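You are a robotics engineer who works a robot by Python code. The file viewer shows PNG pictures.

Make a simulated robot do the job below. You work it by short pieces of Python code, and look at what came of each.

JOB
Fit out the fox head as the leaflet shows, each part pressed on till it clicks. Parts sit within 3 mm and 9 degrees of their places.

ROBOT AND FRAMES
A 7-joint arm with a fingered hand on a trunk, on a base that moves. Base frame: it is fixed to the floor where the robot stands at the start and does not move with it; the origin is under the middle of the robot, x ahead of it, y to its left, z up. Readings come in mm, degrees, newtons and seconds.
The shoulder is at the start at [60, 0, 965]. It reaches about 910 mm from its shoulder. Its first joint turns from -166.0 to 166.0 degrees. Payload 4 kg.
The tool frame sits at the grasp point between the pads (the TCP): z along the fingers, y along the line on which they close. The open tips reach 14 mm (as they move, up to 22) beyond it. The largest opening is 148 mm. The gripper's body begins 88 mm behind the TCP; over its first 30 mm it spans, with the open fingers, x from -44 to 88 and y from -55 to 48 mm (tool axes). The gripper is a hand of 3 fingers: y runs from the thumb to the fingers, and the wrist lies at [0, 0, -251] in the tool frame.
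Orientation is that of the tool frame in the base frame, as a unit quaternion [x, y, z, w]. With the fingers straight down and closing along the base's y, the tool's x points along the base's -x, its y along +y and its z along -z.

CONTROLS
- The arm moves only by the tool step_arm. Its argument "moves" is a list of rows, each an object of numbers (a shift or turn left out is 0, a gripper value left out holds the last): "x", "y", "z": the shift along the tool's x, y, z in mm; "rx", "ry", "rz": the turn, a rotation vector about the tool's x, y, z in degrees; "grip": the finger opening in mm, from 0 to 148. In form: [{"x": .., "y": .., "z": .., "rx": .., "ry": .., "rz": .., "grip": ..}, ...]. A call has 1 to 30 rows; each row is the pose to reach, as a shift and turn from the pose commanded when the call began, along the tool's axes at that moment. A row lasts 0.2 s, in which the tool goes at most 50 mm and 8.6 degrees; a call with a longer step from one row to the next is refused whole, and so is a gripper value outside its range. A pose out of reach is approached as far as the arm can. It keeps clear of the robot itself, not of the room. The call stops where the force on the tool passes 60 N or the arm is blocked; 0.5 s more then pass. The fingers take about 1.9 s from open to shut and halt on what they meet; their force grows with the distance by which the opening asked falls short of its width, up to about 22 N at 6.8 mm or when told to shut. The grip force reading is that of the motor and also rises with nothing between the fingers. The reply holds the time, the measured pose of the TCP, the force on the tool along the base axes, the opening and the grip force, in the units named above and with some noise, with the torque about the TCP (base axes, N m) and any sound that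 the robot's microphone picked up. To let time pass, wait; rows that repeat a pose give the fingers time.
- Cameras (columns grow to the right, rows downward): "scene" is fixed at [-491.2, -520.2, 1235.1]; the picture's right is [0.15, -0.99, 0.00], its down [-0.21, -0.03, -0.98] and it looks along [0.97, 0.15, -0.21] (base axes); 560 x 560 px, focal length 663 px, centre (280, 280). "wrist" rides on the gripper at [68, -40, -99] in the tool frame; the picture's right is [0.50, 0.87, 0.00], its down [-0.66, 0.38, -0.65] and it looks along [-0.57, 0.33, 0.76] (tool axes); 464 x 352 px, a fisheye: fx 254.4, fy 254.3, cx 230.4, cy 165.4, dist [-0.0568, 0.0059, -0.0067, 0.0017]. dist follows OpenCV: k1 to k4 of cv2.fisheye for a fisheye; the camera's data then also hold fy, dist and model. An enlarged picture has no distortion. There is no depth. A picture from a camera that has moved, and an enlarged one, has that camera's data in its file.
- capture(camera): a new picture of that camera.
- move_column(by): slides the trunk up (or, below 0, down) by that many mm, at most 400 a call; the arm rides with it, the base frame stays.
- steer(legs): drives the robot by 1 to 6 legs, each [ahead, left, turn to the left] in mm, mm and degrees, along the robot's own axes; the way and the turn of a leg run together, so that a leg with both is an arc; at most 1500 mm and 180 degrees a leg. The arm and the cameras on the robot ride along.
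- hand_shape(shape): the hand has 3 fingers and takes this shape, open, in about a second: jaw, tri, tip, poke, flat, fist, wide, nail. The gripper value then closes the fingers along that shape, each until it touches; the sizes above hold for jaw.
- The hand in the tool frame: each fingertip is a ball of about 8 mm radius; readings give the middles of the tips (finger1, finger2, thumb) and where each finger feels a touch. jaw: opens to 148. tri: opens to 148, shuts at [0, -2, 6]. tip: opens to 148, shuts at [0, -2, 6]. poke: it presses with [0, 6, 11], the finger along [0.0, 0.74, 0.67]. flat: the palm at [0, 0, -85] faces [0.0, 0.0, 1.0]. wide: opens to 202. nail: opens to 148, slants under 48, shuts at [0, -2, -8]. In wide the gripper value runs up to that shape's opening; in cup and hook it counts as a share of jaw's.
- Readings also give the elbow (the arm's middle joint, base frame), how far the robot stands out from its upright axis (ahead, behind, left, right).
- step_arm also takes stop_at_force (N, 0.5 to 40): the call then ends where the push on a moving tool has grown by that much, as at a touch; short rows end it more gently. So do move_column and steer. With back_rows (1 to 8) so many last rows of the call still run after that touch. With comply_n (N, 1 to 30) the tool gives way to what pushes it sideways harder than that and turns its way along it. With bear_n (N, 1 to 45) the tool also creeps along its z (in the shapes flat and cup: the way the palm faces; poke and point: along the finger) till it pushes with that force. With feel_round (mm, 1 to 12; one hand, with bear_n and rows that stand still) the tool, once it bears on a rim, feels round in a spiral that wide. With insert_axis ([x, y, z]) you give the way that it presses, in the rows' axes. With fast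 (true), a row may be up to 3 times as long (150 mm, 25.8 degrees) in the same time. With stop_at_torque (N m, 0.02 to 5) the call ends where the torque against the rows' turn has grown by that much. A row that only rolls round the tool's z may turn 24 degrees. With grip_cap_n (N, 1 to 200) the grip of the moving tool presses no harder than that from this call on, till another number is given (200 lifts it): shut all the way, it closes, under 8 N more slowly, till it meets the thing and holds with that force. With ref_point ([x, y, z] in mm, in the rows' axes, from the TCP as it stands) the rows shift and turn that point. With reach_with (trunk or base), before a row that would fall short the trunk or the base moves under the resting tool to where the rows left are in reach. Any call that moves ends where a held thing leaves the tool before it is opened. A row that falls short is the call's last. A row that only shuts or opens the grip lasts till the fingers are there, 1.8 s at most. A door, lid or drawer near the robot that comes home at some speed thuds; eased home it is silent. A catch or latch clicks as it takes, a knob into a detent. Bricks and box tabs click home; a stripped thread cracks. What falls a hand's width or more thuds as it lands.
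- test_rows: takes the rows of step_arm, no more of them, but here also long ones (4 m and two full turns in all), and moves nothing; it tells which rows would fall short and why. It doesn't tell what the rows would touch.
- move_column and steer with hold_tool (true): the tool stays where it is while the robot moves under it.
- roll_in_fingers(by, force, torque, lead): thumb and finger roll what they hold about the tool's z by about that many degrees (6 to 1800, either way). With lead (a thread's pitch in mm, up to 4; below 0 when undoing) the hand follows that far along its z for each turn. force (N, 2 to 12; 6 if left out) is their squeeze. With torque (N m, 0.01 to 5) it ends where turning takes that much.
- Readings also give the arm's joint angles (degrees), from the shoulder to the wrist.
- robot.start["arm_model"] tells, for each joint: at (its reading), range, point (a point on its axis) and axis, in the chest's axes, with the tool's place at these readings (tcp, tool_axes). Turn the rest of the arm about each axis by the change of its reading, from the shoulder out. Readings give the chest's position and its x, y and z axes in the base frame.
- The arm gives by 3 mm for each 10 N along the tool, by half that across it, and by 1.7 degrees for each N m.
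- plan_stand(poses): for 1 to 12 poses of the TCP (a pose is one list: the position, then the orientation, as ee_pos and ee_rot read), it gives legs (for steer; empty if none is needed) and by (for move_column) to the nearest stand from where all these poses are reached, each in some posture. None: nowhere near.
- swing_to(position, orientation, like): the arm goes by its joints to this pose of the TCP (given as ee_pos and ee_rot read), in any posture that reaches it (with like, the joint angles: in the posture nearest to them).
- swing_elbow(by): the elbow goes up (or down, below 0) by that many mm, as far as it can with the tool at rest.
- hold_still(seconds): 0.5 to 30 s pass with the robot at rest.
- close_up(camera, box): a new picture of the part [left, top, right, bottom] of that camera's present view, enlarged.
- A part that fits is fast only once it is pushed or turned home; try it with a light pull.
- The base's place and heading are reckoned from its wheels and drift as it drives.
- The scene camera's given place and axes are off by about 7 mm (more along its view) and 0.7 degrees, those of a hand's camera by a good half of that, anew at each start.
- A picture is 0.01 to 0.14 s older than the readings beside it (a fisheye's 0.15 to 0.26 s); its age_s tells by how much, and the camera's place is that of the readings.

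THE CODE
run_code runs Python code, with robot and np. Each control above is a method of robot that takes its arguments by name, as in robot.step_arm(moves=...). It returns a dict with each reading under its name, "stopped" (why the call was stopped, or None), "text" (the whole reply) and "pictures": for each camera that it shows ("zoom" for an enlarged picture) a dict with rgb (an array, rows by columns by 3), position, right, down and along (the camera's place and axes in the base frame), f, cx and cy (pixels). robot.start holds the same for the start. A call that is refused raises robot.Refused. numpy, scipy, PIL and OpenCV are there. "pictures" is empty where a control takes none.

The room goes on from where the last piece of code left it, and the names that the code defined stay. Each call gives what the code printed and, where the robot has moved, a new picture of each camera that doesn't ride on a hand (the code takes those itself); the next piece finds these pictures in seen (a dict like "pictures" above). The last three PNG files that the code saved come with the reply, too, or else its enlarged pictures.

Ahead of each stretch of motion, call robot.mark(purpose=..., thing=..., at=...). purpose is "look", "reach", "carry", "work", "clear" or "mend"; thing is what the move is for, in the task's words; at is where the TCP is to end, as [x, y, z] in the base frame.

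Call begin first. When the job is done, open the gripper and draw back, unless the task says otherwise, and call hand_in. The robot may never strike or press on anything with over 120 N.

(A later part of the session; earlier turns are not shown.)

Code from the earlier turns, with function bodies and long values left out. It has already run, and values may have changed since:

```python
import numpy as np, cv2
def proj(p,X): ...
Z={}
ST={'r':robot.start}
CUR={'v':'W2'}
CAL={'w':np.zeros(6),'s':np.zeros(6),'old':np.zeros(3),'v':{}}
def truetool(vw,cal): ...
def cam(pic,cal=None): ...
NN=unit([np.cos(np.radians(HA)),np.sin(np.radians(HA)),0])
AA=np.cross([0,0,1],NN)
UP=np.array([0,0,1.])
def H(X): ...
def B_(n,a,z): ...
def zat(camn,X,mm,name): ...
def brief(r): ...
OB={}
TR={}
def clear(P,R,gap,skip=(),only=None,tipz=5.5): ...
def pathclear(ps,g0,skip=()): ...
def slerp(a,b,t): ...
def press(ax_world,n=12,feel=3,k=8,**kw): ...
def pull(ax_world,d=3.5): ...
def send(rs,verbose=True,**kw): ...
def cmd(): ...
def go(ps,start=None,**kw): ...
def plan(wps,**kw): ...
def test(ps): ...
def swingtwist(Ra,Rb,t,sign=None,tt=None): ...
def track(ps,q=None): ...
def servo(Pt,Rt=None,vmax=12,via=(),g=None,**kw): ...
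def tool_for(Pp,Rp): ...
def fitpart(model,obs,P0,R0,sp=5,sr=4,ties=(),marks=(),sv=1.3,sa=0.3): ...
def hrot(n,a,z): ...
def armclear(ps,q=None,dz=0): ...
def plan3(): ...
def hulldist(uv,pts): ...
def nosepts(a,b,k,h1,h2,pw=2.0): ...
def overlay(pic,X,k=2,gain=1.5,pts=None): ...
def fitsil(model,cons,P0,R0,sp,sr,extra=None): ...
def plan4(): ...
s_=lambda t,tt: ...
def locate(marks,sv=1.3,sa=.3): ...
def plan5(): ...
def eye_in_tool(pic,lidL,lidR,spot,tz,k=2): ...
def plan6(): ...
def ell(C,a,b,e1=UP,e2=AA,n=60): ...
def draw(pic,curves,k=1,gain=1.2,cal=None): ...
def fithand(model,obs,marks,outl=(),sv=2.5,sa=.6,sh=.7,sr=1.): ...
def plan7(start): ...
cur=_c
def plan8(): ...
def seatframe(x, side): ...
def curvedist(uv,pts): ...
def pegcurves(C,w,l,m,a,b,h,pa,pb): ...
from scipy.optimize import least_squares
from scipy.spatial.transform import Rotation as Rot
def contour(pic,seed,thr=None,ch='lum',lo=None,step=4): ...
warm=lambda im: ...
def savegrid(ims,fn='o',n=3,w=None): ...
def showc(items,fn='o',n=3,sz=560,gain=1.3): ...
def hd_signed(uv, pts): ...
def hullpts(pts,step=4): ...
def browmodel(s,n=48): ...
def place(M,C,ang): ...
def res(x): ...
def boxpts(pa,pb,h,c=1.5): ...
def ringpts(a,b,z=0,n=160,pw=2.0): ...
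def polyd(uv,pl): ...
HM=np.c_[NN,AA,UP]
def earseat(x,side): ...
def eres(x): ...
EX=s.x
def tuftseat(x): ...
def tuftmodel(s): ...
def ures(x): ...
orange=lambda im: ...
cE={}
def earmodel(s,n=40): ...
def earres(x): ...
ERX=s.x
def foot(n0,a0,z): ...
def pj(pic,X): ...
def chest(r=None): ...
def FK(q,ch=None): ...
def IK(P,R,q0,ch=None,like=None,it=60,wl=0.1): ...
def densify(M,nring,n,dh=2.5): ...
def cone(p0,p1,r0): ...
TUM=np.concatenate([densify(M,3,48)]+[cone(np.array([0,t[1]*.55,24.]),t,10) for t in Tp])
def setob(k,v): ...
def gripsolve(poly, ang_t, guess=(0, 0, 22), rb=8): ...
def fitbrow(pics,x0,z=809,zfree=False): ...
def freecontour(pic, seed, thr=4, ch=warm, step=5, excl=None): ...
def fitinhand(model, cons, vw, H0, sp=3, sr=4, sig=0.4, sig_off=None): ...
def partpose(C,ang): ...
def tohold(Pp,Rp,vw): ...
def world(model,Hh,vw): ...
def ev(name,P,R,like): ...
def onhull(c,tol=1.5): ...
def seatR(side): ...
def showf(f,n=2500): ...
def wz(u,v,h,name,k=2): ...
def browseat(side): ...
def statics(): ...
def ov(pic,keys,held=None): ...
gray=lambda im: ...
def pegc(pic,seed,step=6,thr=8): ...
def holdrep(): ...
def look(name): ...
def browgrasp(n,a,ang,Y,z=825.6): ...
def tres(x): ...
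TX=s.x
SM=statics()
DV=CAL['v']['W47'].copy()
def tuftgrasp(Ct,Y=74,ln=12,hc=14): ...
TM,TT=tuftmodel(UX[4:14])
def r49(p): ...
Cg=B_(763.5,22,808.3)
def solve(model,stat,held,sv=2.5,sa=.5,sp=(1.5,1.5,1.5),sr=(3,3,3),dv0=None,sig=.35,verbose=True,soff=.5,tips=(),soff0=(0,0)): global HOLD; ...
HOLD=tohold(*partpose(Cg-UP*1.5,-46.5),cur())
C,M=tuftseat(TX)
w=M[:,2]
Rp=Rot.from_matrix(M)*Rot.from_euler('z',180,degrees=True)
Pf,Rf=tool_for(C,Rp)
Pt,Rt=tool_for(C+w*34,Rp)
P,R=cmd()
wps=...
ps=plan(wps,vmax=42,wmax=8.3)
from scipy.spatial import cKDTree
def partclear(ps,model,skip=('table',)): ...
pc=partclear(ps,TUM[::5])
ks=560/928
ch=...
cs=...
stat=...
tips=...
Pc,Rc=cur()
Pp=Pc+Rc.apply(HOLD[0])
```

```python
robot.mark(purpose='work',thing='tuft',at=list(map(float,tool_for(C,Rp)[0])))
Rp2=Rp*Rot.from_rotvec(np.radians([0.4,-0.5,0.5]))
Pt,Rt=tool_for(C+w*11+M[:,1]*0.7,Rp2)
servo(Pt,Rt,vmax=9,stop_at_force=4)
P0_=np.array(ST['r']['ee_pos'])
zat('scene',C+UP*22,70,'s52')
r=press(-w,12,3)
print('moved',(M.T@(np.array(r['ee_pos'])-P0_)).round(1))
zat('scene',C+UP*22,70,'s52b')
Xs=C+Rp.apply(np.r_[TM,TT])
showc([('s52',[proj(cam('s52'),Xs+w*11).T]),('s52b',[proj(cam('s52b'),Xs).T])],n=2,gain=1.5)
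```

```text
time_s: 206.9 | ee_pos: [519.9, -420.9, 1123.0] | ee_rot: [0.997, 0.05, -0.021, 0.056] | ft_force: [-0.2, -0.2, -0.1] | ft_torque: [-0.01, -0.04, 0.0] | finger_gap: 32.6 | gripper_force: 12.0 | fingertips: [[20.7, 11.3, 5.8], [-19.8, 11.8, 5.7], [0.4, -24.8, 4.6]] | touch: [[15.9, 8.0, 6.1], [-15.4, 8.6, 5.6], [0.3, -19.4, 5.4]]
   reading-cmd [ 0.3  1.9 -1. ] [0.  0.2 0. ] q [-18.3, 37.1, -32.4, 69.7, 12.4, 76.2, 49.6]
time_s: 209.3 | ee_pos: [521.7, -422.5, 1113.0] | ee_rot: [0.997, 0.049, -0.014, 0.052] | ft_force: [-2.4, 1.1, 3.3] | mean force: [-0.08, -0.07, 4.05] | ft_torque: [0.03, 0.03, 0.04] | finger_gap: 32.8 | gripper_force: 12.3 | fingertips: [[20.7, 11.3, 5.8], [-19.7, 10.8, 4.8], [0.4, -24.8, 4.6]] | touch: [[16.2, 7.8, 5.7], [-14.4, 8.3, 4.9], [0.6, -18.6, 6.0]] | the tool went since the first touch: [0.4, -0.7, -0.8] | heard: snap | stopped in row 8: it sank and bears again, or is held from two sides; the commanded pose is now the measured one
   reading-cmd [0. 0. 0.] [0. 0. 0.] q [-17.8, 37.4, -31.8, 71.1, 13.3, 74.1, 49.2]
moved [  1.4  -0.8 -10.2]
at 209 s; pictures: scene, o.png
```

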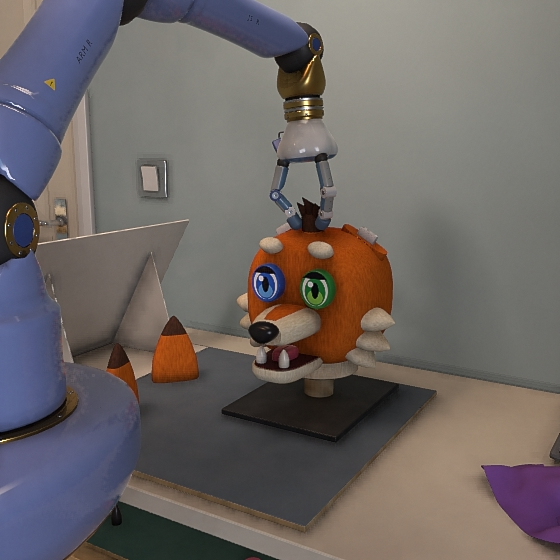

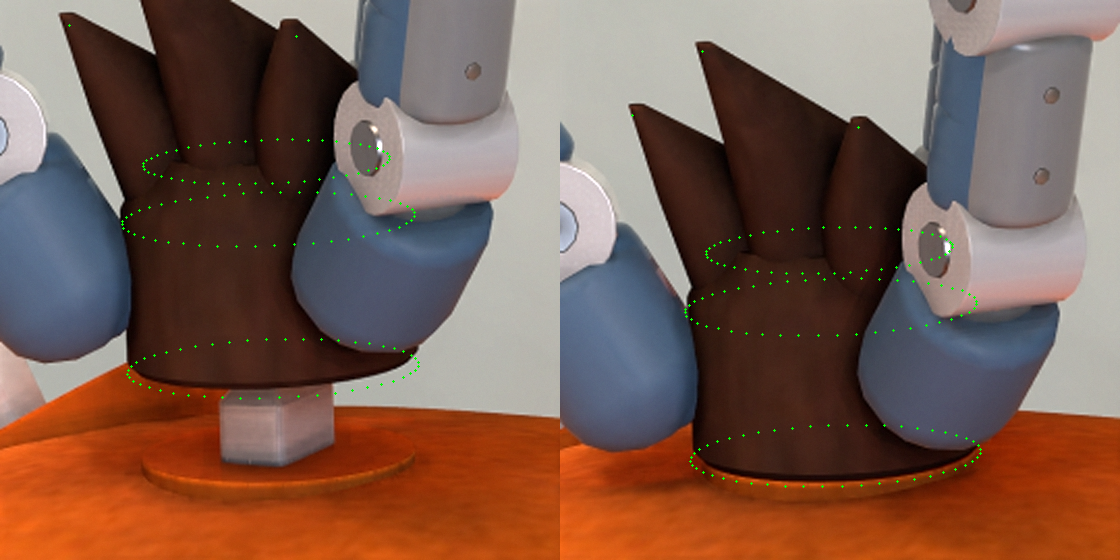

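```python
r=pull(w,4.5)
print('force along w',np.dot(r['mean force'],w).round(1), r['finger_gap'])
setob('tuftm',C+Rp.apply(TUM)); CT,RT,wT=C.copy(),Rp,w.copy()
EF=densify(earmodel(ERX[:20],n=400),9,400,dh=1.0)
pk=EF[(EF[:,1]>0)&(EF[:,2]>10)&(EF[:,2]<75)&(abs(EF[:,0])<18)]+[0,1.5,0]
EFT=cKDTree(np.r_[EF,pk])
def eargrip(h=42,ln=0):
    # ear frame: x width, y pink side, z up. tool: thumb (-y tool) on pink side
    Rg=Rot.from_rotvec(np.radians([-ln,0,0]))*Rot.from_matrix(np.c_[[1,0,0],[0,-1,0],[0,0,-1]].astype(float))
    def tips(x): 
        return np.array([0,x[0],h])+Rg.apply([[x[1]*np.cos(a),x[1]*np.sin(a),0] for a in np.radians([30,150,-90])])
    s=least_squares(lambda x: EFT.query(tips(x))[0][[0,2]]-8,[-5,30],diff_step=1e-2)
    P_=np.array([0,s.x[0],h])-Rg.apply([0,0,5.7]); print('r',s.x.round(1),'tips',tips(s.x).round(1).tolist())
    return P_,Rg
def earpose(side):
    C,M=earseat(np.r_[EX[:4],0.8,0],side); return C,Rot.from_matrix(M)
for ln in (0,6,9):
    Pe,Re=eargrip(44,ln); C,Rp=earpose(-1); w=Rp.apply([0,0,1])
    for up in (0,30):
        ev('ln%d up%d'%(ln,up),C+w*up+Rp.apply(Pe),Rp*Re,[20,45,0,40,-30,80,0])
print((HM.T@Rp.as_matrix()).round(2))
Pe,Re=eargrip(44,8); C1,R1=partpose(B_(446.6,40.3,809),12.8); Pg,Rg=C1+R1.apply(Pe),R1*Re
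print(H(Pg),(HM.T@Rg.as_matrix()).round(2)); zt=Rg.apply([0,0,1])
for g in (66,76): print([clear(Pg-zt*h,Rg,g) for h in (0,20,40,60,80,110)])
ev('pick',Pg,Rg,[-25,30,0,120,0,30,100])
```

```text
time_s: 210.2 | ee_pos: [521.1, -424.4, 1113.0] | ee_rot: [0.997, 0.05, -0.014, 0.053] | ft_force: [-1.6, 0.2, -5.7] | mean force: [-1.23, 0.44, -5.59] | ft_torque: [-0.01, -0.03, 0.04] | finger_gap: 32.0 | gripper_force: 11.9 | fingertips: [[19.6, 11.7, 5.7], [-20.3, 10.9, 5.9], [-0.5, -23.7, 5.8]] | touch: [[16.0, 7.2, 5.5], [-15.0, 7.5, 4.9], [0.1, -19.1, 6.2]]
   reading-cmd [-0.2 -2.1 -4.5] [-0.1  0.   0.1] q [-17.8, 37.2, -31.9, 71.2, 13.2, 74.2, 49.2]
force along w -5.4 32.0
r [-6.  29.4] tips [[25.4, -20.7, 44.0], [-25.4, -20.7, 44.0], [0.0, 23.4, 44.0]]
ln0 up0 [ 25.  71.  29.   7.   1. 113. -13.] 11.1 dist 663 elbow [ 401. -273. 1235.]
ln0 up30 [ 29.  64.  30.  18.   2. 109. -13.] 23.8 dist 664 elbow [ 382. -287. 1272.]
r [-5.8 29.5] tips [[25.6, -20.5, 45.5], [-25.6, -20.5, 45.5], [0.0, 23.6, 40.9]]
ln6 up0 [ 32.  58.  29.  35.   6.  94. -15.] 0.0 dist 652 elbow [ 360. -299. 1305.]
ln6 up30 [ 28.  66.  30.  13.   3. 107. -13.] 1.3 dist 664 elbow [ 385. -288. 1263.]
r [-5.7 29.7] tips [[25.7, -20.4, 46.3], [-25.7, -20.4, 46.3], [0.0, 23.6, 39.3]]
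ln9 up0 [ 35.  54.  29.  44.   8.  87. -16.] 0.0 dist 639 elbow [ 342. -303. 1327.]
ln9 up30 [ 34.  57.  30.  33.   7.  95. -15.] 0.0 dist 654 elbow [ 353. -303. 1312.]
[[ 0.  -1.   0. ]
 [ 0.9  0.  -0.5]
 [ 0.5  0.   0.9]]
r [-5.8 29.7] tips [[25.7, -20.4, 46.1], [-25.7, -20.4, 46.1], [0.0, 23.6, 39.9]]
[447.7  35.5 858.6] [[ 1.   0.2  0. ]
 [ 0.2 -1.  -0.1]
 [ 0.   0.1 -1. ]]
[{'ear1': (7.4, 'f1')}, {'ear1': (8.1, 'f1')}, {'ear1': (11.3, 'f1')}, {'ear1': (17.5, 'f1')}, {'ear1': (26.2, 'f1')}, {'leaflet': (23.7, 'cam')}]
[{'ear1': (11.4, 'f1'), 'table': (29.4, 'ft')}, {'ear1': (12.4, 'f1')}, {'ear1': (15.9, 'f1')}, {'ear1': (22.2, 'f1')}, {}, {'leaflet': (23.7, 'cam')}]
pick [-41.  40.  -9. 117.  -4.  26. 114.] 0.0 dist 407 elbow [ 289.    6. 1388.]
at 210 s; pictures: scene
```

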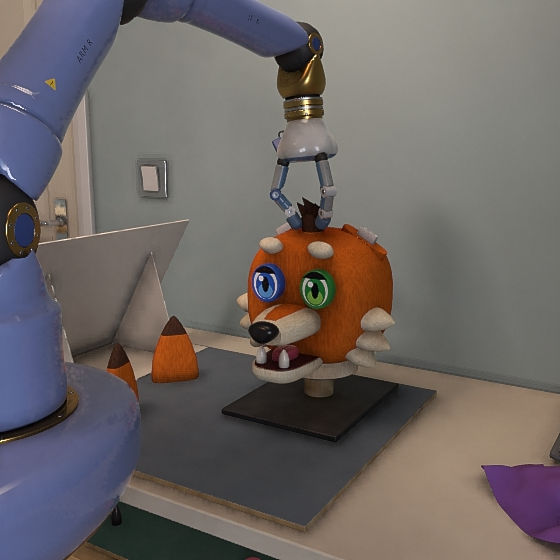

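```python
Pe,Re=eargrip(44,12); C,Rp=earpose(-1); w=Rp.apply([0,0,1])
for up in (0,30): ev('up%d'%up,C+w*up+Rp.apply(Pe),Rp*Re,[20,45,0,40,-30,80,0])
Pg,Rg=C1+R1.apply(Pe),R1*Re; print(H(Pg))
print([clear(Pg+UP*h,Rg,76) for h in (0,20,40,60,80,110)])
P,R=cmd(); zt=R.apply([0,0,1])
print([clear(P+DV[:3]-zt*h,R,52).get('tuftm') for h in range(0,70,10)],[clear(P+DV[:3]+UP*h,R,52).get('tuftm') for h in range(0,70,10)])
wps=[(P+UP*62,R,56),(B_(580,-95,1160),slerp(R,Rg,.3),66),(Pg+UP*150-AA*35+NN*10,slerp(R,Rg,.9),76),(Pg+UP*85-DV[:3],Rg,76),(Pg+UP*40-DV[:3],Rg,76)]
ps=plan(wps,vmax=45); print(len(ps)); test(ps); print(pathclear(ps[1:],52,skip=('table',))); print(armclear(ps))
```

```text
r [-5.6 30. ] tips [[26.0, -20.3, 47.1], [-26.0, -20.3, 47.1], [0.0, 23.7, 37.8]]
up0 [ 37.  50.  30.  51.   9.  81. -17.] 0.0 dist 627 elbow [ 327. -306. 1344.]
up30 [ 37.  52.  30.  43.   9.  87. -16.] 0.0 dist 642 elbow [ 334. -307. 1335.]
[447.6  36.  858.6]
[{'ear1': (11.3, 'f1'), 'table': (26.2, 'ft')}, {'ear1': (14.8, 'f1')}, {'ear1': (19.5, 'ft')}, {'ear1': (22.2, 'ft')}, {'ear1': (26.4, 'ft')}, {}]
[(6.7, 'f2'), (3.8, 'f2'), (1.7, 'f2'), (3.8, 'f2'), (10.2, 'f2'), (18.7, 'f2'), (28.0, 'f2')] [(6.7, 'f2'), (4.7, 'f2'), (3.8, 'f2'), (6.5, 'ft'), (10.8, 'ft'), (17.5, 'ft'), (25.7, 'ft')]
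13
13 every row is in reach
{'tuftm': (11.3, 'f2'), 'ear1': (17.7, 'ft')}
({}, array([-57.,  38., -27., 116.,   8.,  34., 104.]), np.float64(0.0), array([ 240.4,   38.4, 1400.1]))
at 210 s; pictures: scene
```

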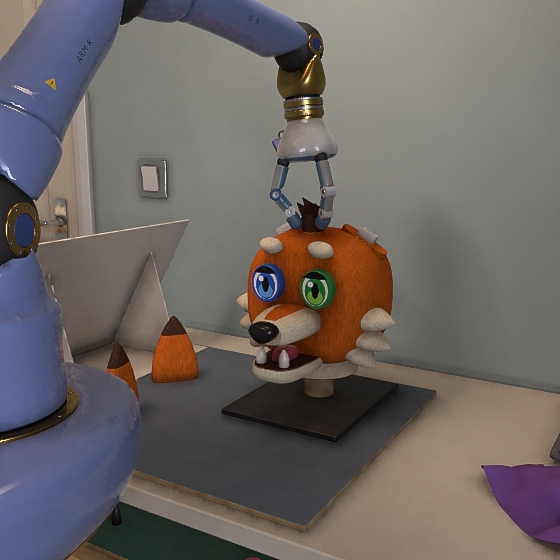

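```python
robot.mark(purpose='clear',thing='tuft',at=list(map(float,P+UP*62)))
send([dict(grip=62)],verbose=False)
wps[0]=(P+UP*66,R,66); wps[1]=(B_(580,-95,1165),slerp(R,Rg,.3),72)
ps=plan(wps,vmax=45); print(pathclear(ps,64,skip=('table',)))
robot.mark(purpose='reach',thing='ear',at=list(map(float,Pg)))
go(ps)
look('W53'); zat('wrist',C1+UP*60,135,'w53'); zat('scene',C1+UP*70,150,'s53'); zat('scene',CT+UP*28,80,'s53t')
EM=earmodel(ERX[:20])
showc([('w53',[hullpts(proj(cam('w53'),OB['ear1']).T,8)]),('s53',[hullpts(proj(cam('s53'),OB['ear1']).T,8)])],sz=928,n=2)
print(H(cur()[0]),H(cmd()[0]))
```

```text
{'head': (20.0, 'f1'), 'earseat-1': (27.5, 'f1'), 'tuftm': (9.9, 'ft'), 'ear1': (17.7, 'ft')}
time_s: 215.2 | ee_pos: [429.1, -140.0, 897.5] | ee_rot: [0.991, -0.081, -0.01, 0.106] | ft_force: [0.0, -0.3, 0.3] | ft_torque: [-0.02, -0.03, -0.03] | finger_gap: 75.8 | gripper_force: 0.1 | fingertips: [[39.7, 23.0, 5.8], [-39.4, 24.0, 6.0], [0.2, -46.3, 6.2]]
   reading-cmd [-0.2  0.1 -2.7] [-0.2  0.2  0. ] q [-56.3, 38.1, -25.6, 116.0, 7.4, 33.6, 104.6]
[448.6  34.2 895.1] [449.2  34.4 900.2]
at 215 s; pictures: scene, o.png
```

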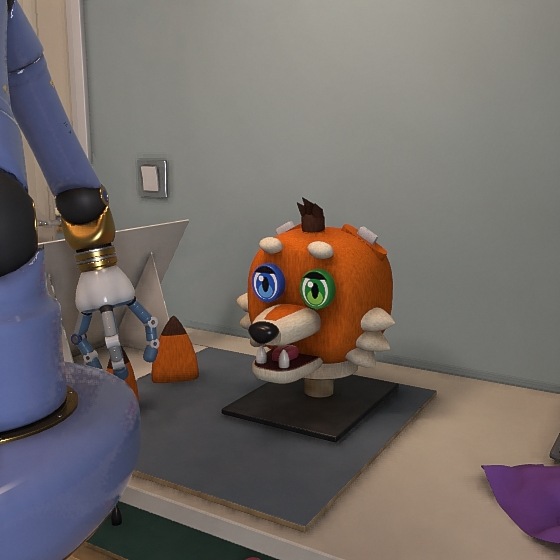

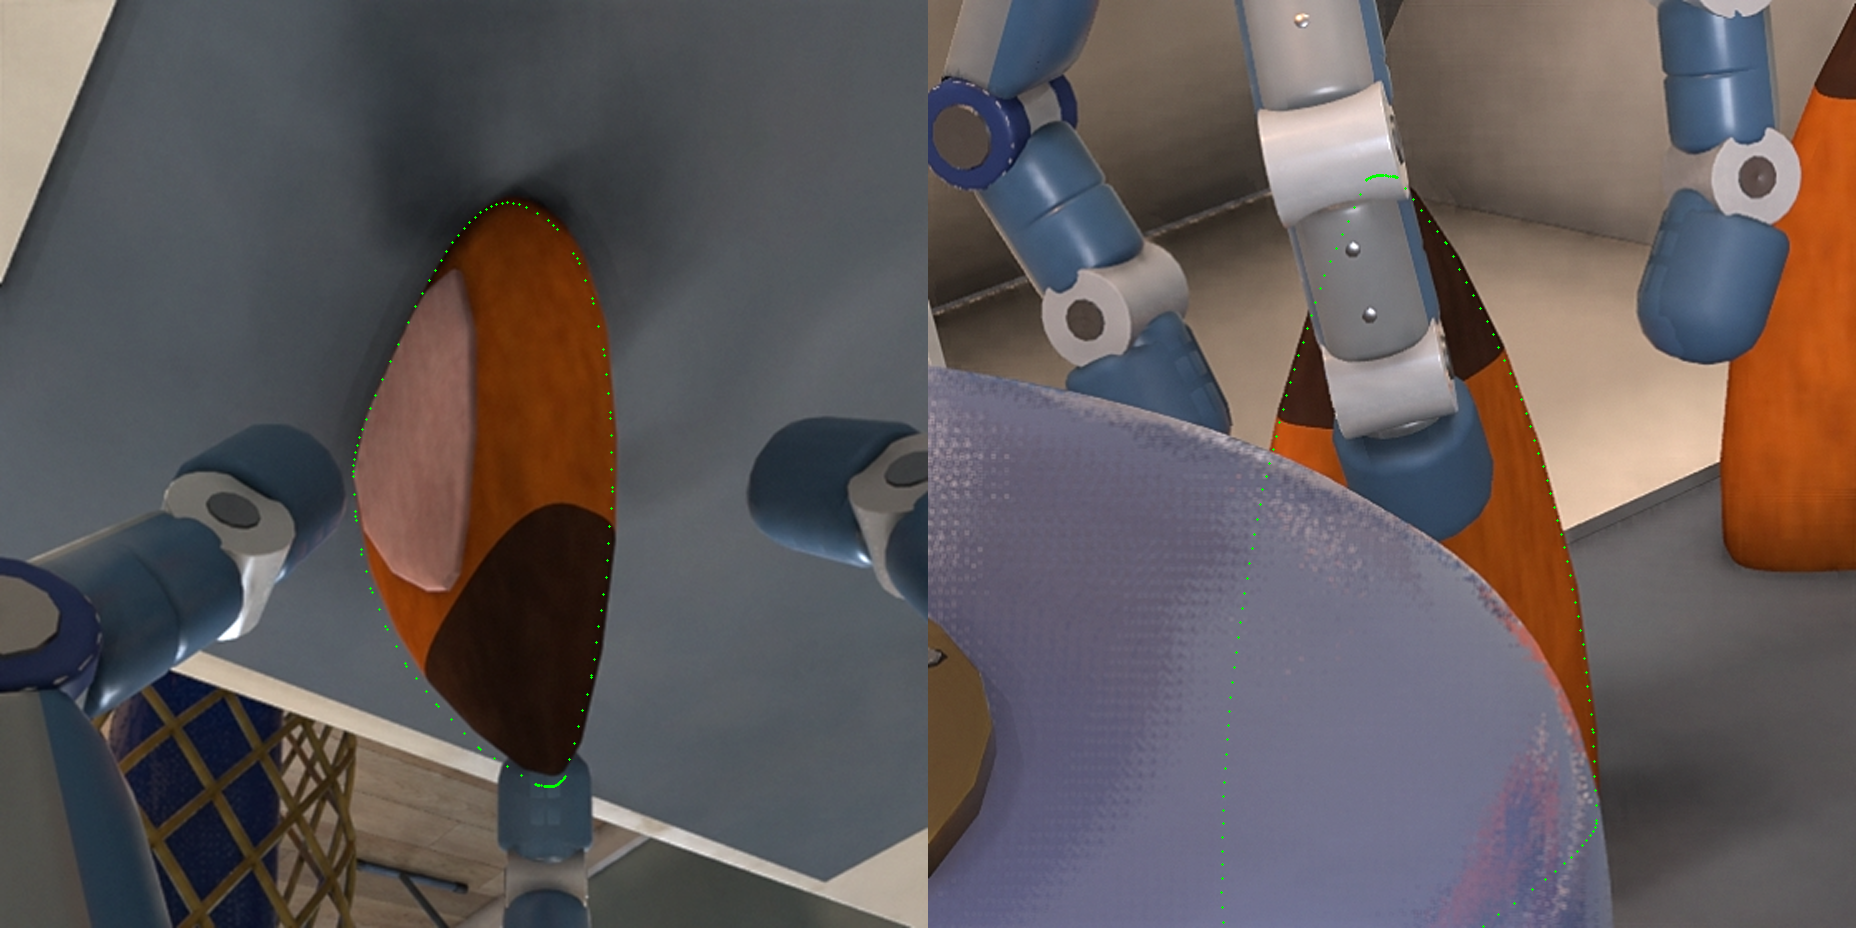

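```python
redch=lambda im: im[...,0]-1.12*im[...,1]-1
def earc(pic,seed,step=7):
    c=contour(pic,seed,thr=0,ch=redch,step=step); h_,w_=Z[pic]['rgb'].shape[:2]
    return c[(c.min(1)>2)&(c[:,0]<w_-3)&(c[:,1]<h_-3)]
cE['w53']=onhull(earc('w53',(270,200)),2.0)
c=earc('w38e',(330,200)); cE['w38e']=c[(c[:,1]<400)|(c[:,0]>300)]
cE['sEar1b']=contour('sEar1b',(280,300),thr=8,ch=lambda im: np.minimum(im[...,0]-1.35*im[...,1]+6,200),step=10); c=cE['sEar1b']; cE['sEar1b']=c[(c.min(1)>3)&(c.max(1)<556)]
EP={'sEar2':(1,1.0),'w3ear':(1,1.5),'w4ear':(1,1.5),'w3brow':(1,1.5),'sEar1':(0,1.0),'w19ear':(0,1.5),'w53':(0,2),'w38e':(0,2),'sEar1b':(0,1)}
x0=np.r_[ERX[:26],np.zeros(2*len(EP))]
lo=np.r_[np.full(18,0.5),1.8,100,np.full(6+2*len(EP),-1e4)]; hi=np.r_[np.full(18,60),4,140,np.full(6+2*len(EP),1e4)]
s=least_squares(earres,x0,loss='soft_l1',bounds=(lo,hi)); ERX2=s.x; print(s.cost); print(ERX2[:9].round(1),ERX2[9:18].round(1),ERX2[18:26].round(1),ERX2[26:].round(1))
EM=earmodel(ERX2[:20],n=60)
def fitear(pic,p0):
    def f(p):
        C_=B_(*p[:3]); c=cam(pic); sc=Z[pic]['f']/np.linalg.norm(C_+50*UP-c['position'])
        return np.r_[hd_signed(cE[pic],proj(c,place(EM,C_,p[3])).T)/sc/.4/np.sqrt(len(cE[pic])/25),(p[2]-808)/2,(p[3]-p0[3])/2]
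    s=least_squares(f,p0,loss='soft_l1'); print(s.x.round(1),round(s.cost,1)); return s.x
p53=fitear('w53',np.r_[ERX2[20:22],809,ERX2[22]])
X=place(EM,B_(*p53[:3]),p53[3])
showc([('w53',[cE['w53'],hullpts(proj(cam('w53'),X).T,8)]),('w38e',[cE['w38e'],hullpts(proj(cam('w38e'),place(EM,B_(ERX2[20],ERX2[21],809),ERX2[22])).T,8)]),('s53t',[proj(cam('s53t'),CT+RT.apply(np.r_[TM,TT])).T])],sz=600)
```

```text
57.3930524039083
[41.7 42.  40.5 37.5 33.1 27.6 20.4 11.8  1.8] [15.6 15.9 15.5 14.7 13.5 11.8  9.3  6.1  2.3] [  3.1 117.4 448.4  41.4  12.9 617.7  71.8 -41.6] [-0.5 -0.4  0.3 -0.4  2.4  1.2  0.4 -0.2 -0.8  0.3 -0.  -1.8  0.5 -0.1
  0.8  1.  -0.4 -0.6]
[448.1  40.3 807.7  12.2] 4.9
at 215 s; pictures: o.png
```

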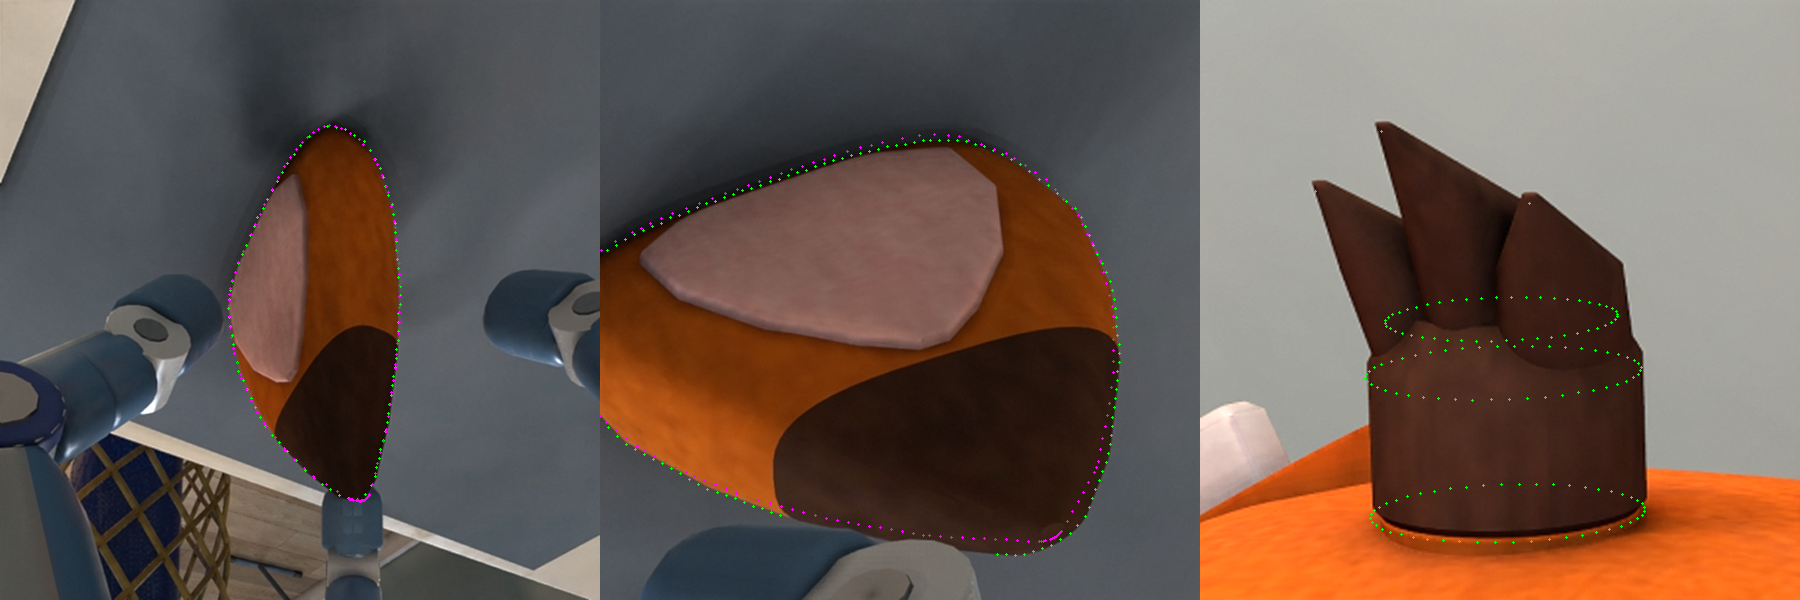

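```python
EF=densify(earmodel(ERX2[:20],n=400),9,400,dh=1.0); EARM=densify(earmodel(ERX2[:20],n=90),9,90)
pk=EF[(EF[:,1]>0)&(EF[:,2]>10)&(EF[:,2]<75)&(abs(EF[:,0])<18)]+[0,1.0,0]; EFT=cKDTree(np.r_[EF,pk])
Pe,Re=eargrip(43,12); C1,R1=partpose(B_(448.1,40.3,807.7),12.4); Pg,Rg=C1+R1.apply(Pe),R1*Re; print(H(Pg))
servo(Pg,Rg,vmax=14,g=62,stop_at_force=3)
if not ST['r']['stopped']:
    send([dict(grip=0)],grip_cap_n=14)
look('W54'); zat('wrist',C1+UP*58,135,'w54'); zat('scene',C1+UP*70,150,'s54')
X=C1+R1.apply(EM)
showc([('w54',[hullpts(proj(cam('w54'),X).T,8)]),('s54',[hullpts(proj(cam('s54'),place(EM,B_(ERX2[20],ERX2[21],809),ERX2[22])).T,8)])],sz=928,n=2)
print(H(cur()[0]),H(cmd()[0]))
```

```text
r [-5.9 30.7] tips [[26.5, -20.9, 46.2], [-26.5, -20.9, 46.2], [0.0, 24.1, 36.6]]
[449.1  35.7 856.3]
time_s: 217.2 | ee_pos: [430.3, -140.2, 858.4] | ee_rot: [0.991, -0.085, -0.011, 0.106] | ft_force: [-0.2, 0.0, -0.7] | ft_torque: [-0.03, -0.02, -0.01] | finger_gap: 62.2 | gripper_force: 0.0 | fingertips: [[33.6, 19.9, 6.4], [-33.5, 19.1, 6.3], [0.2, -38.8, 6.0]]
   reading-cmd [-0.  -1.3 -2.9] [-0.1  0.2  0.3] q [-54.5, 43.8, -23.3, 114.8, 9.7, 29.2, 104.3]
time_s: 219.1 | ee_pos: [430.1, -139.9, 858.6] | ee_rot: [0.991, -0.085, -0.011, 0.106] | ft_force: [-0.1, 0.1, -0.9] | mean force: [-0.24, 0.06, 0.01] | ft_torque: [0.0, 0.0, 0.03] | finger_gap: 36.6 | gripper_force: 9.9 | fingertips: [[18.5, 13.9, 4.5], [-17.5, 12.0, 2.8], [0.0, -25.7, 6.0]] | touch: [[17.4, 9.0, 4.8], [-16.3, 6.4, 2.8], [-1.6, -20.3, 7.2]]
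   reading-cmd [-0.2 -1.  -2.7] [-0.1  0.2  0.3] q [-54.5, 43.7, -23.3, 114.9, 9.6, 29.1, 104.3]
[449.2  35.9 856.3] [449.7  35.9 861.3]
at 219 s; pictures: scene, o.png
```

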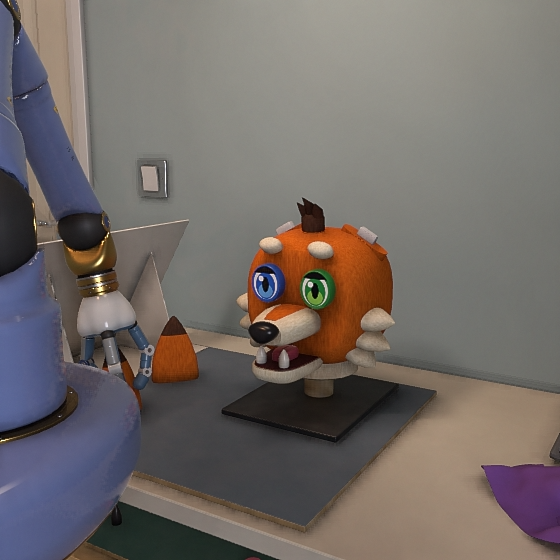

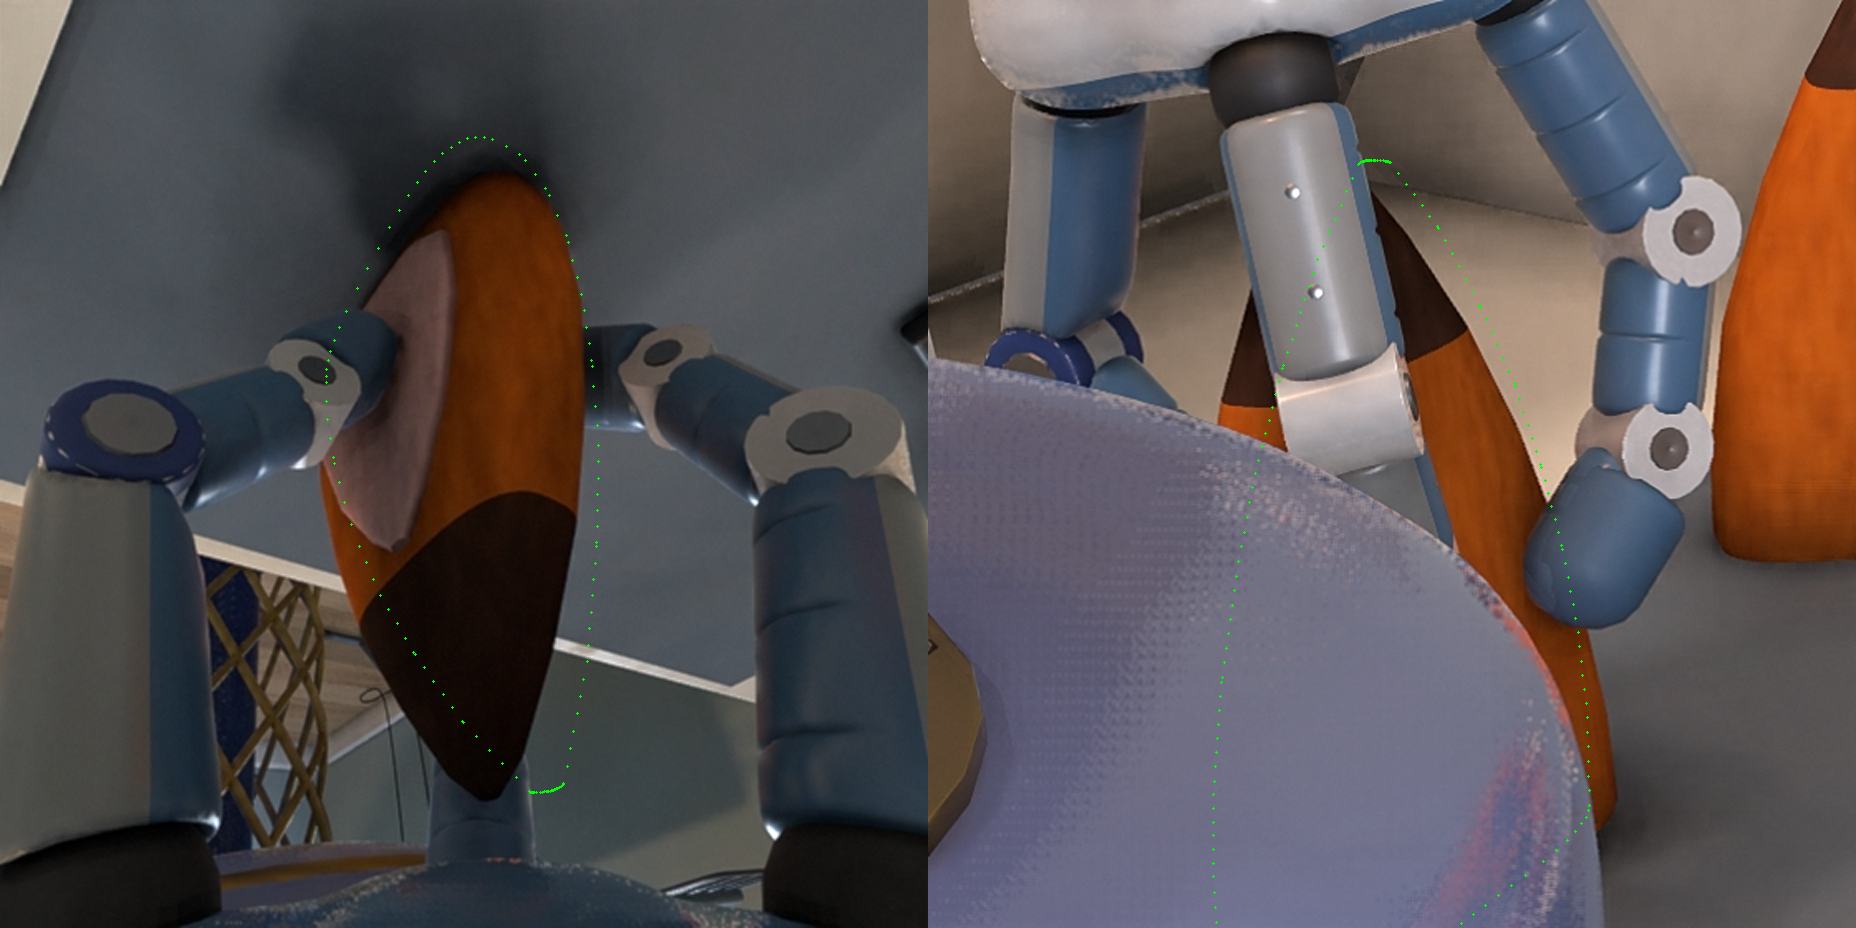

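```python
H0=tohold(C1,R1,cur()); HOLD=H0; holdrep()
ch=np.array([(385,275),(415,235),(450,197),(480,176),(505,171),(530,185),(555,222),(575,275),(584,330),(584,400),(581,460),(576,520),(568,590),(552,665),(535,735),(517,778),(498,798),(480,799),(455,775),(420,725),(388,672),(362,625),(340,560),(325,505),(321,470)])/2
cs=(np.array([(1378,198),(1420,255),(1467,335),(1510,420),(1545,500),(1585,640),(1605,720),(1616,790),(1612,815),(1252,295),(1235,350),(1220,420)])-[928,0])*ks
solve(EM,[],[('w54',ch),('s54',cs)],dv0=DV,sv=1.5,sa=.2,sp=(6,8,4),sr=(8,4,4),soff=.7); holdrep()
X=world(EM,HOLD,cur()); print(X[:,2].min())
showc([('w54',[hullpts(proj(cam('w54'),X).T,8)]),('s54',[hullpts(proj(cam('s54'),X).T,8)])],sz=700,n=2)
for side in (1,-1):
    C,Rp=earpose(side); w=Rp.apply([0,0,1])
    for up in (0,25): ev('side%d up%d'%(side,up),*tool_for(C+w*up,Rp),[0,45,0,40,0,80,0])
```

```text
HOLD [ -0.1 -14.4  46.7] [11.8 -0.1  0.2]
view d [-2.3  2.6  0.1] [ 0.3 -0.2  0.3] hold d [-4.7  4.9 -0.3 -6.4 -3.   5.5] soff [-0.2 -0.2] cost 11.4
HOLD [-4.8 -9.5 46.3] [ 5.4 -2.5  5.9]
808.4134095858556
side1 up0 [-21.  46.  -9.  54. -21.  83.  10.] 0.0 dist 621 elbow [ 350.  -59. 1362.]
side1 up25 [-22.  47.  -9.  49. -21.  87.   9.] 0.0 dist 631 elbow [ 352.  -54. 1358.]
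side-1 up0 [ 28.  59.  15.  32.  20.  97. -24.] 0.0 dist 655 elbow [ 368. -289. 1299.]
side-1 up25 [ 27.  67.  16.  11.  18. 109. -20.] 1.7 dist 664 elbow [ 388. -289. 1252.]
at 219 s; pictures: o.png
```

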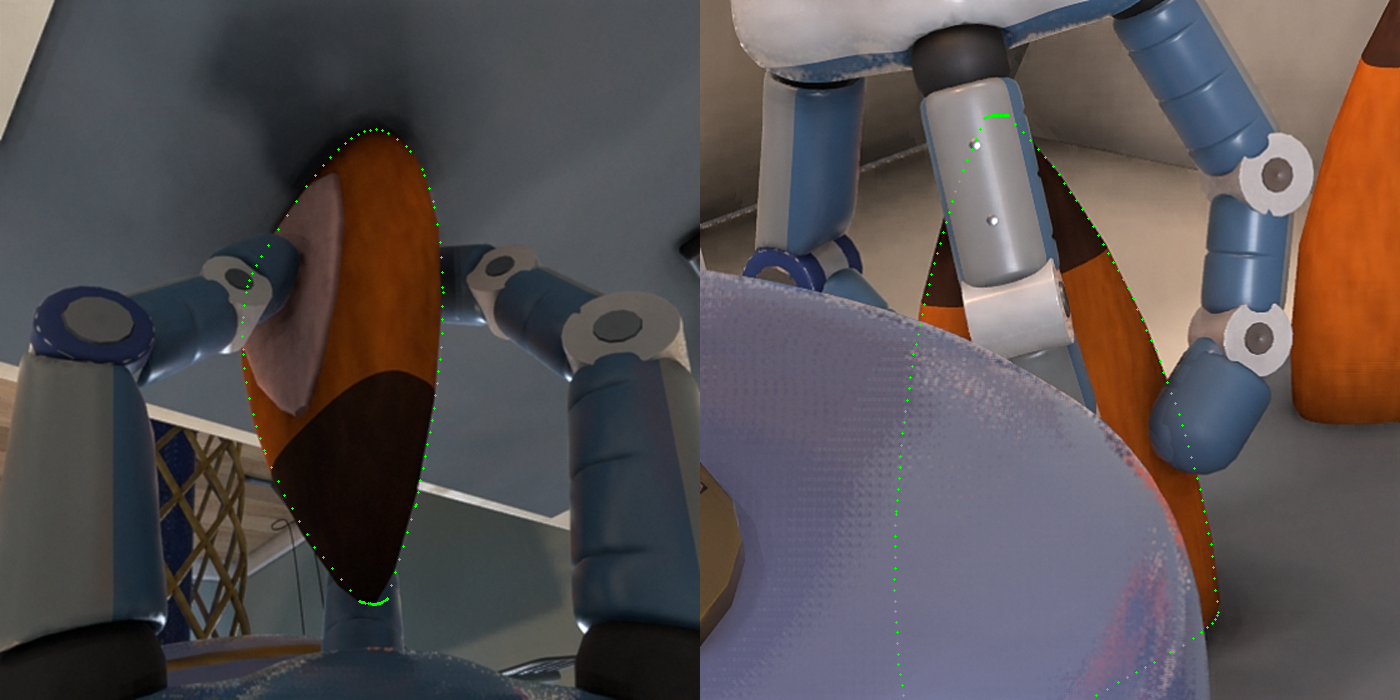

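```python
r=robot.hold_still(seconds=1.0); ST['r']=r; brief(r)
look('W55'); zat('wrist',C1+UP*58,135,'w55')
showc([('w55',[hullpts(proj(cam('w55'),world(EM,HOLD,cur())).T,8)])],sz=928)
```

```text
time_s: 220.1 | ee_pos: [430.0, -140.0, 858.8] | ee_rot: [0.991, -0.085, -0.01, 0.107] | ft_force: [-0.7, -0.8, 0.5] | mean force: [-0.43, -0.64, 0.68] | ft_torque: [-0.04, -0.03, -0.01] | finger_gap: 36.6 | gripper_force: 10.2 | fingertips: [[20.6, 12.1, 4.2], [-16.1, 11.8, 3.6], [0.0, -25.7, 6.0]] | touch: [[17.6, 7.7, 3.9], [-17.1, 6.3, 3.2], [-1.3, -21.5, 7.2]]
at 220 s; pictures: scene, o.png
```

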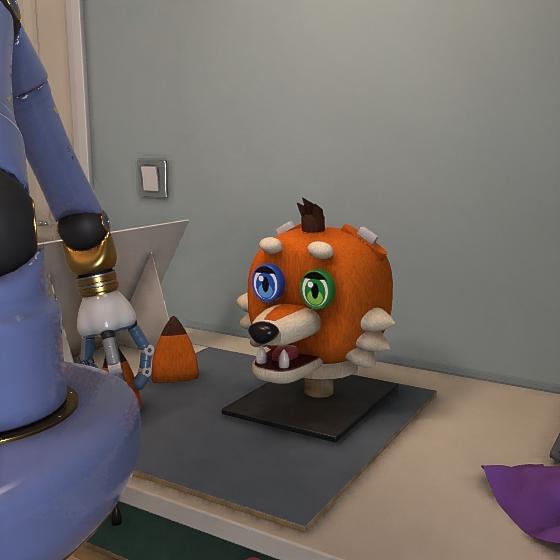

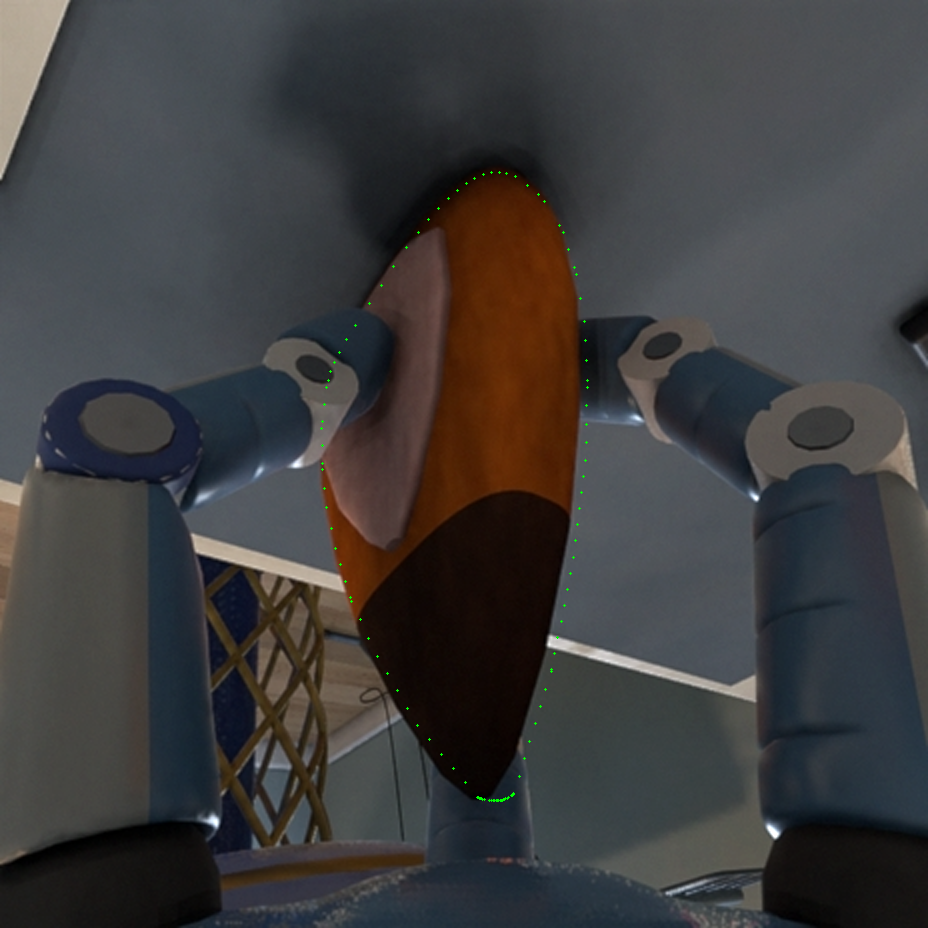

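```python
OB.pop('ear1'); TR.pop('ear1',None)
C,Rp=earpose(1); M=Rp.as_matrix(); w=M[:,2]
Pf,Rf=tool_for(C,Rp); print(H(Pf),clear(Pf,Rf,36),clear(Pf,Rf,70))
Pt,Rt=tool_for(C+w*36,Rp); P,R=cmd()
wps=[(P+UP*60-AA*4,R,0),(B_(480,10,1030),slerp(R,Rt,.25),0),(B_(580,-30,1160),slerp(R,Rt,.7),0),(Pt-DV[:3],Rt,0)]
ps=plan(wps,vmax=40,wmax=7.5); print(len(ps)); test(ps); pc=pathclear(ps[1:],36,skip=('table',)); print(pc); print(armclear(ps)); pc2=partclear(ps,EARM[::5]); print(pc2)
```

```text
[ 685.9  -95.7 1120.5] {'earseat1': (22.0, 'ft')} {}
15
15 every row is in reach
{}
({}, array([-26.,  49., -18.,  44., -14.,  89.,   5.]), np.float64(0.0), array([ 352.3,  -40.3, 1349.7]))
{'head': 38.4, 'earseat1': 24.8}
at 220 s; pictures: scene
```

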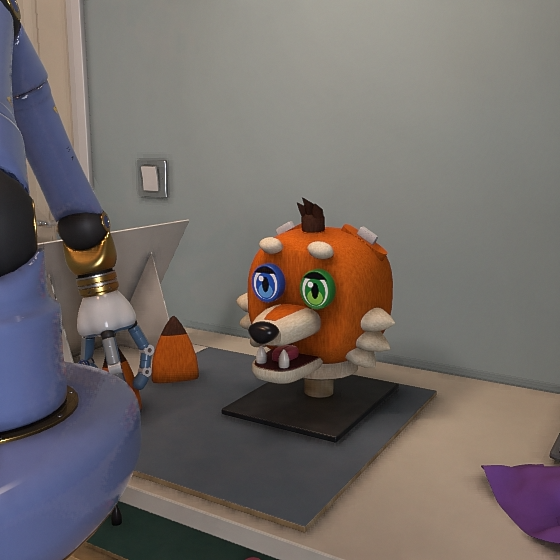

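```python
robot.mark(purpose='carry',thing='ear',at=list(map(float,Pf)))
go(ps)
look('W56')
ce=world(np.array([[0,0,52.]]),HOLD,cur())[0]
zat('wrist',ce,140,'w56h'); zat('wrist',C+w*6,70,'w56E'); zat('scene',C+w*75,190,'s56'); zat('scene',C+w*25,100,'s56b')
def ovh(pic,keys,held):
    p,cs=ov(pic,keys); return (p,cs+[hullpts(proj(cam(pic),world(held,HOLD,cur())).T,8)])
showc([ovh('w56h',['epR'],EM),ovh('s56',['epR','esR'],EM),ovh('w56E',['epR','esR'],EM),ovh('s56b',['epR','esR'],EM)],sz=928,n=2,gain=1.3)
```

```text
time_s: 223.6 | ee_pos: [605.6, -336.4, 1150.1] | ee_rot: [0.77, 0.592, -0.183, 0.152] | ft_force: [0.3, -0.4, -0.3] | ft_torque: [0.0, -0.01, 0.02] | finger_gap: 37.0 | gripper_force: 9.5 | fingertips: [[19.0, 11.7, 3.0], [-18.0, 10.2, 4.1], [0.2, -27.8, 5.6]] | touch: [[18.0, 7.4, 3.5], [-17.8, 3.6, 3.7], [0.2, -21.8, 6.4]]
   reading-cmd [-1.8 -0.9 -3.2] [-0.   0.1 -0.2] q [-25.4, 48.6, -17.4, 45.2, -14.7, 89.0, 5.4]
at 224 s; pictures: scene, o.png
```

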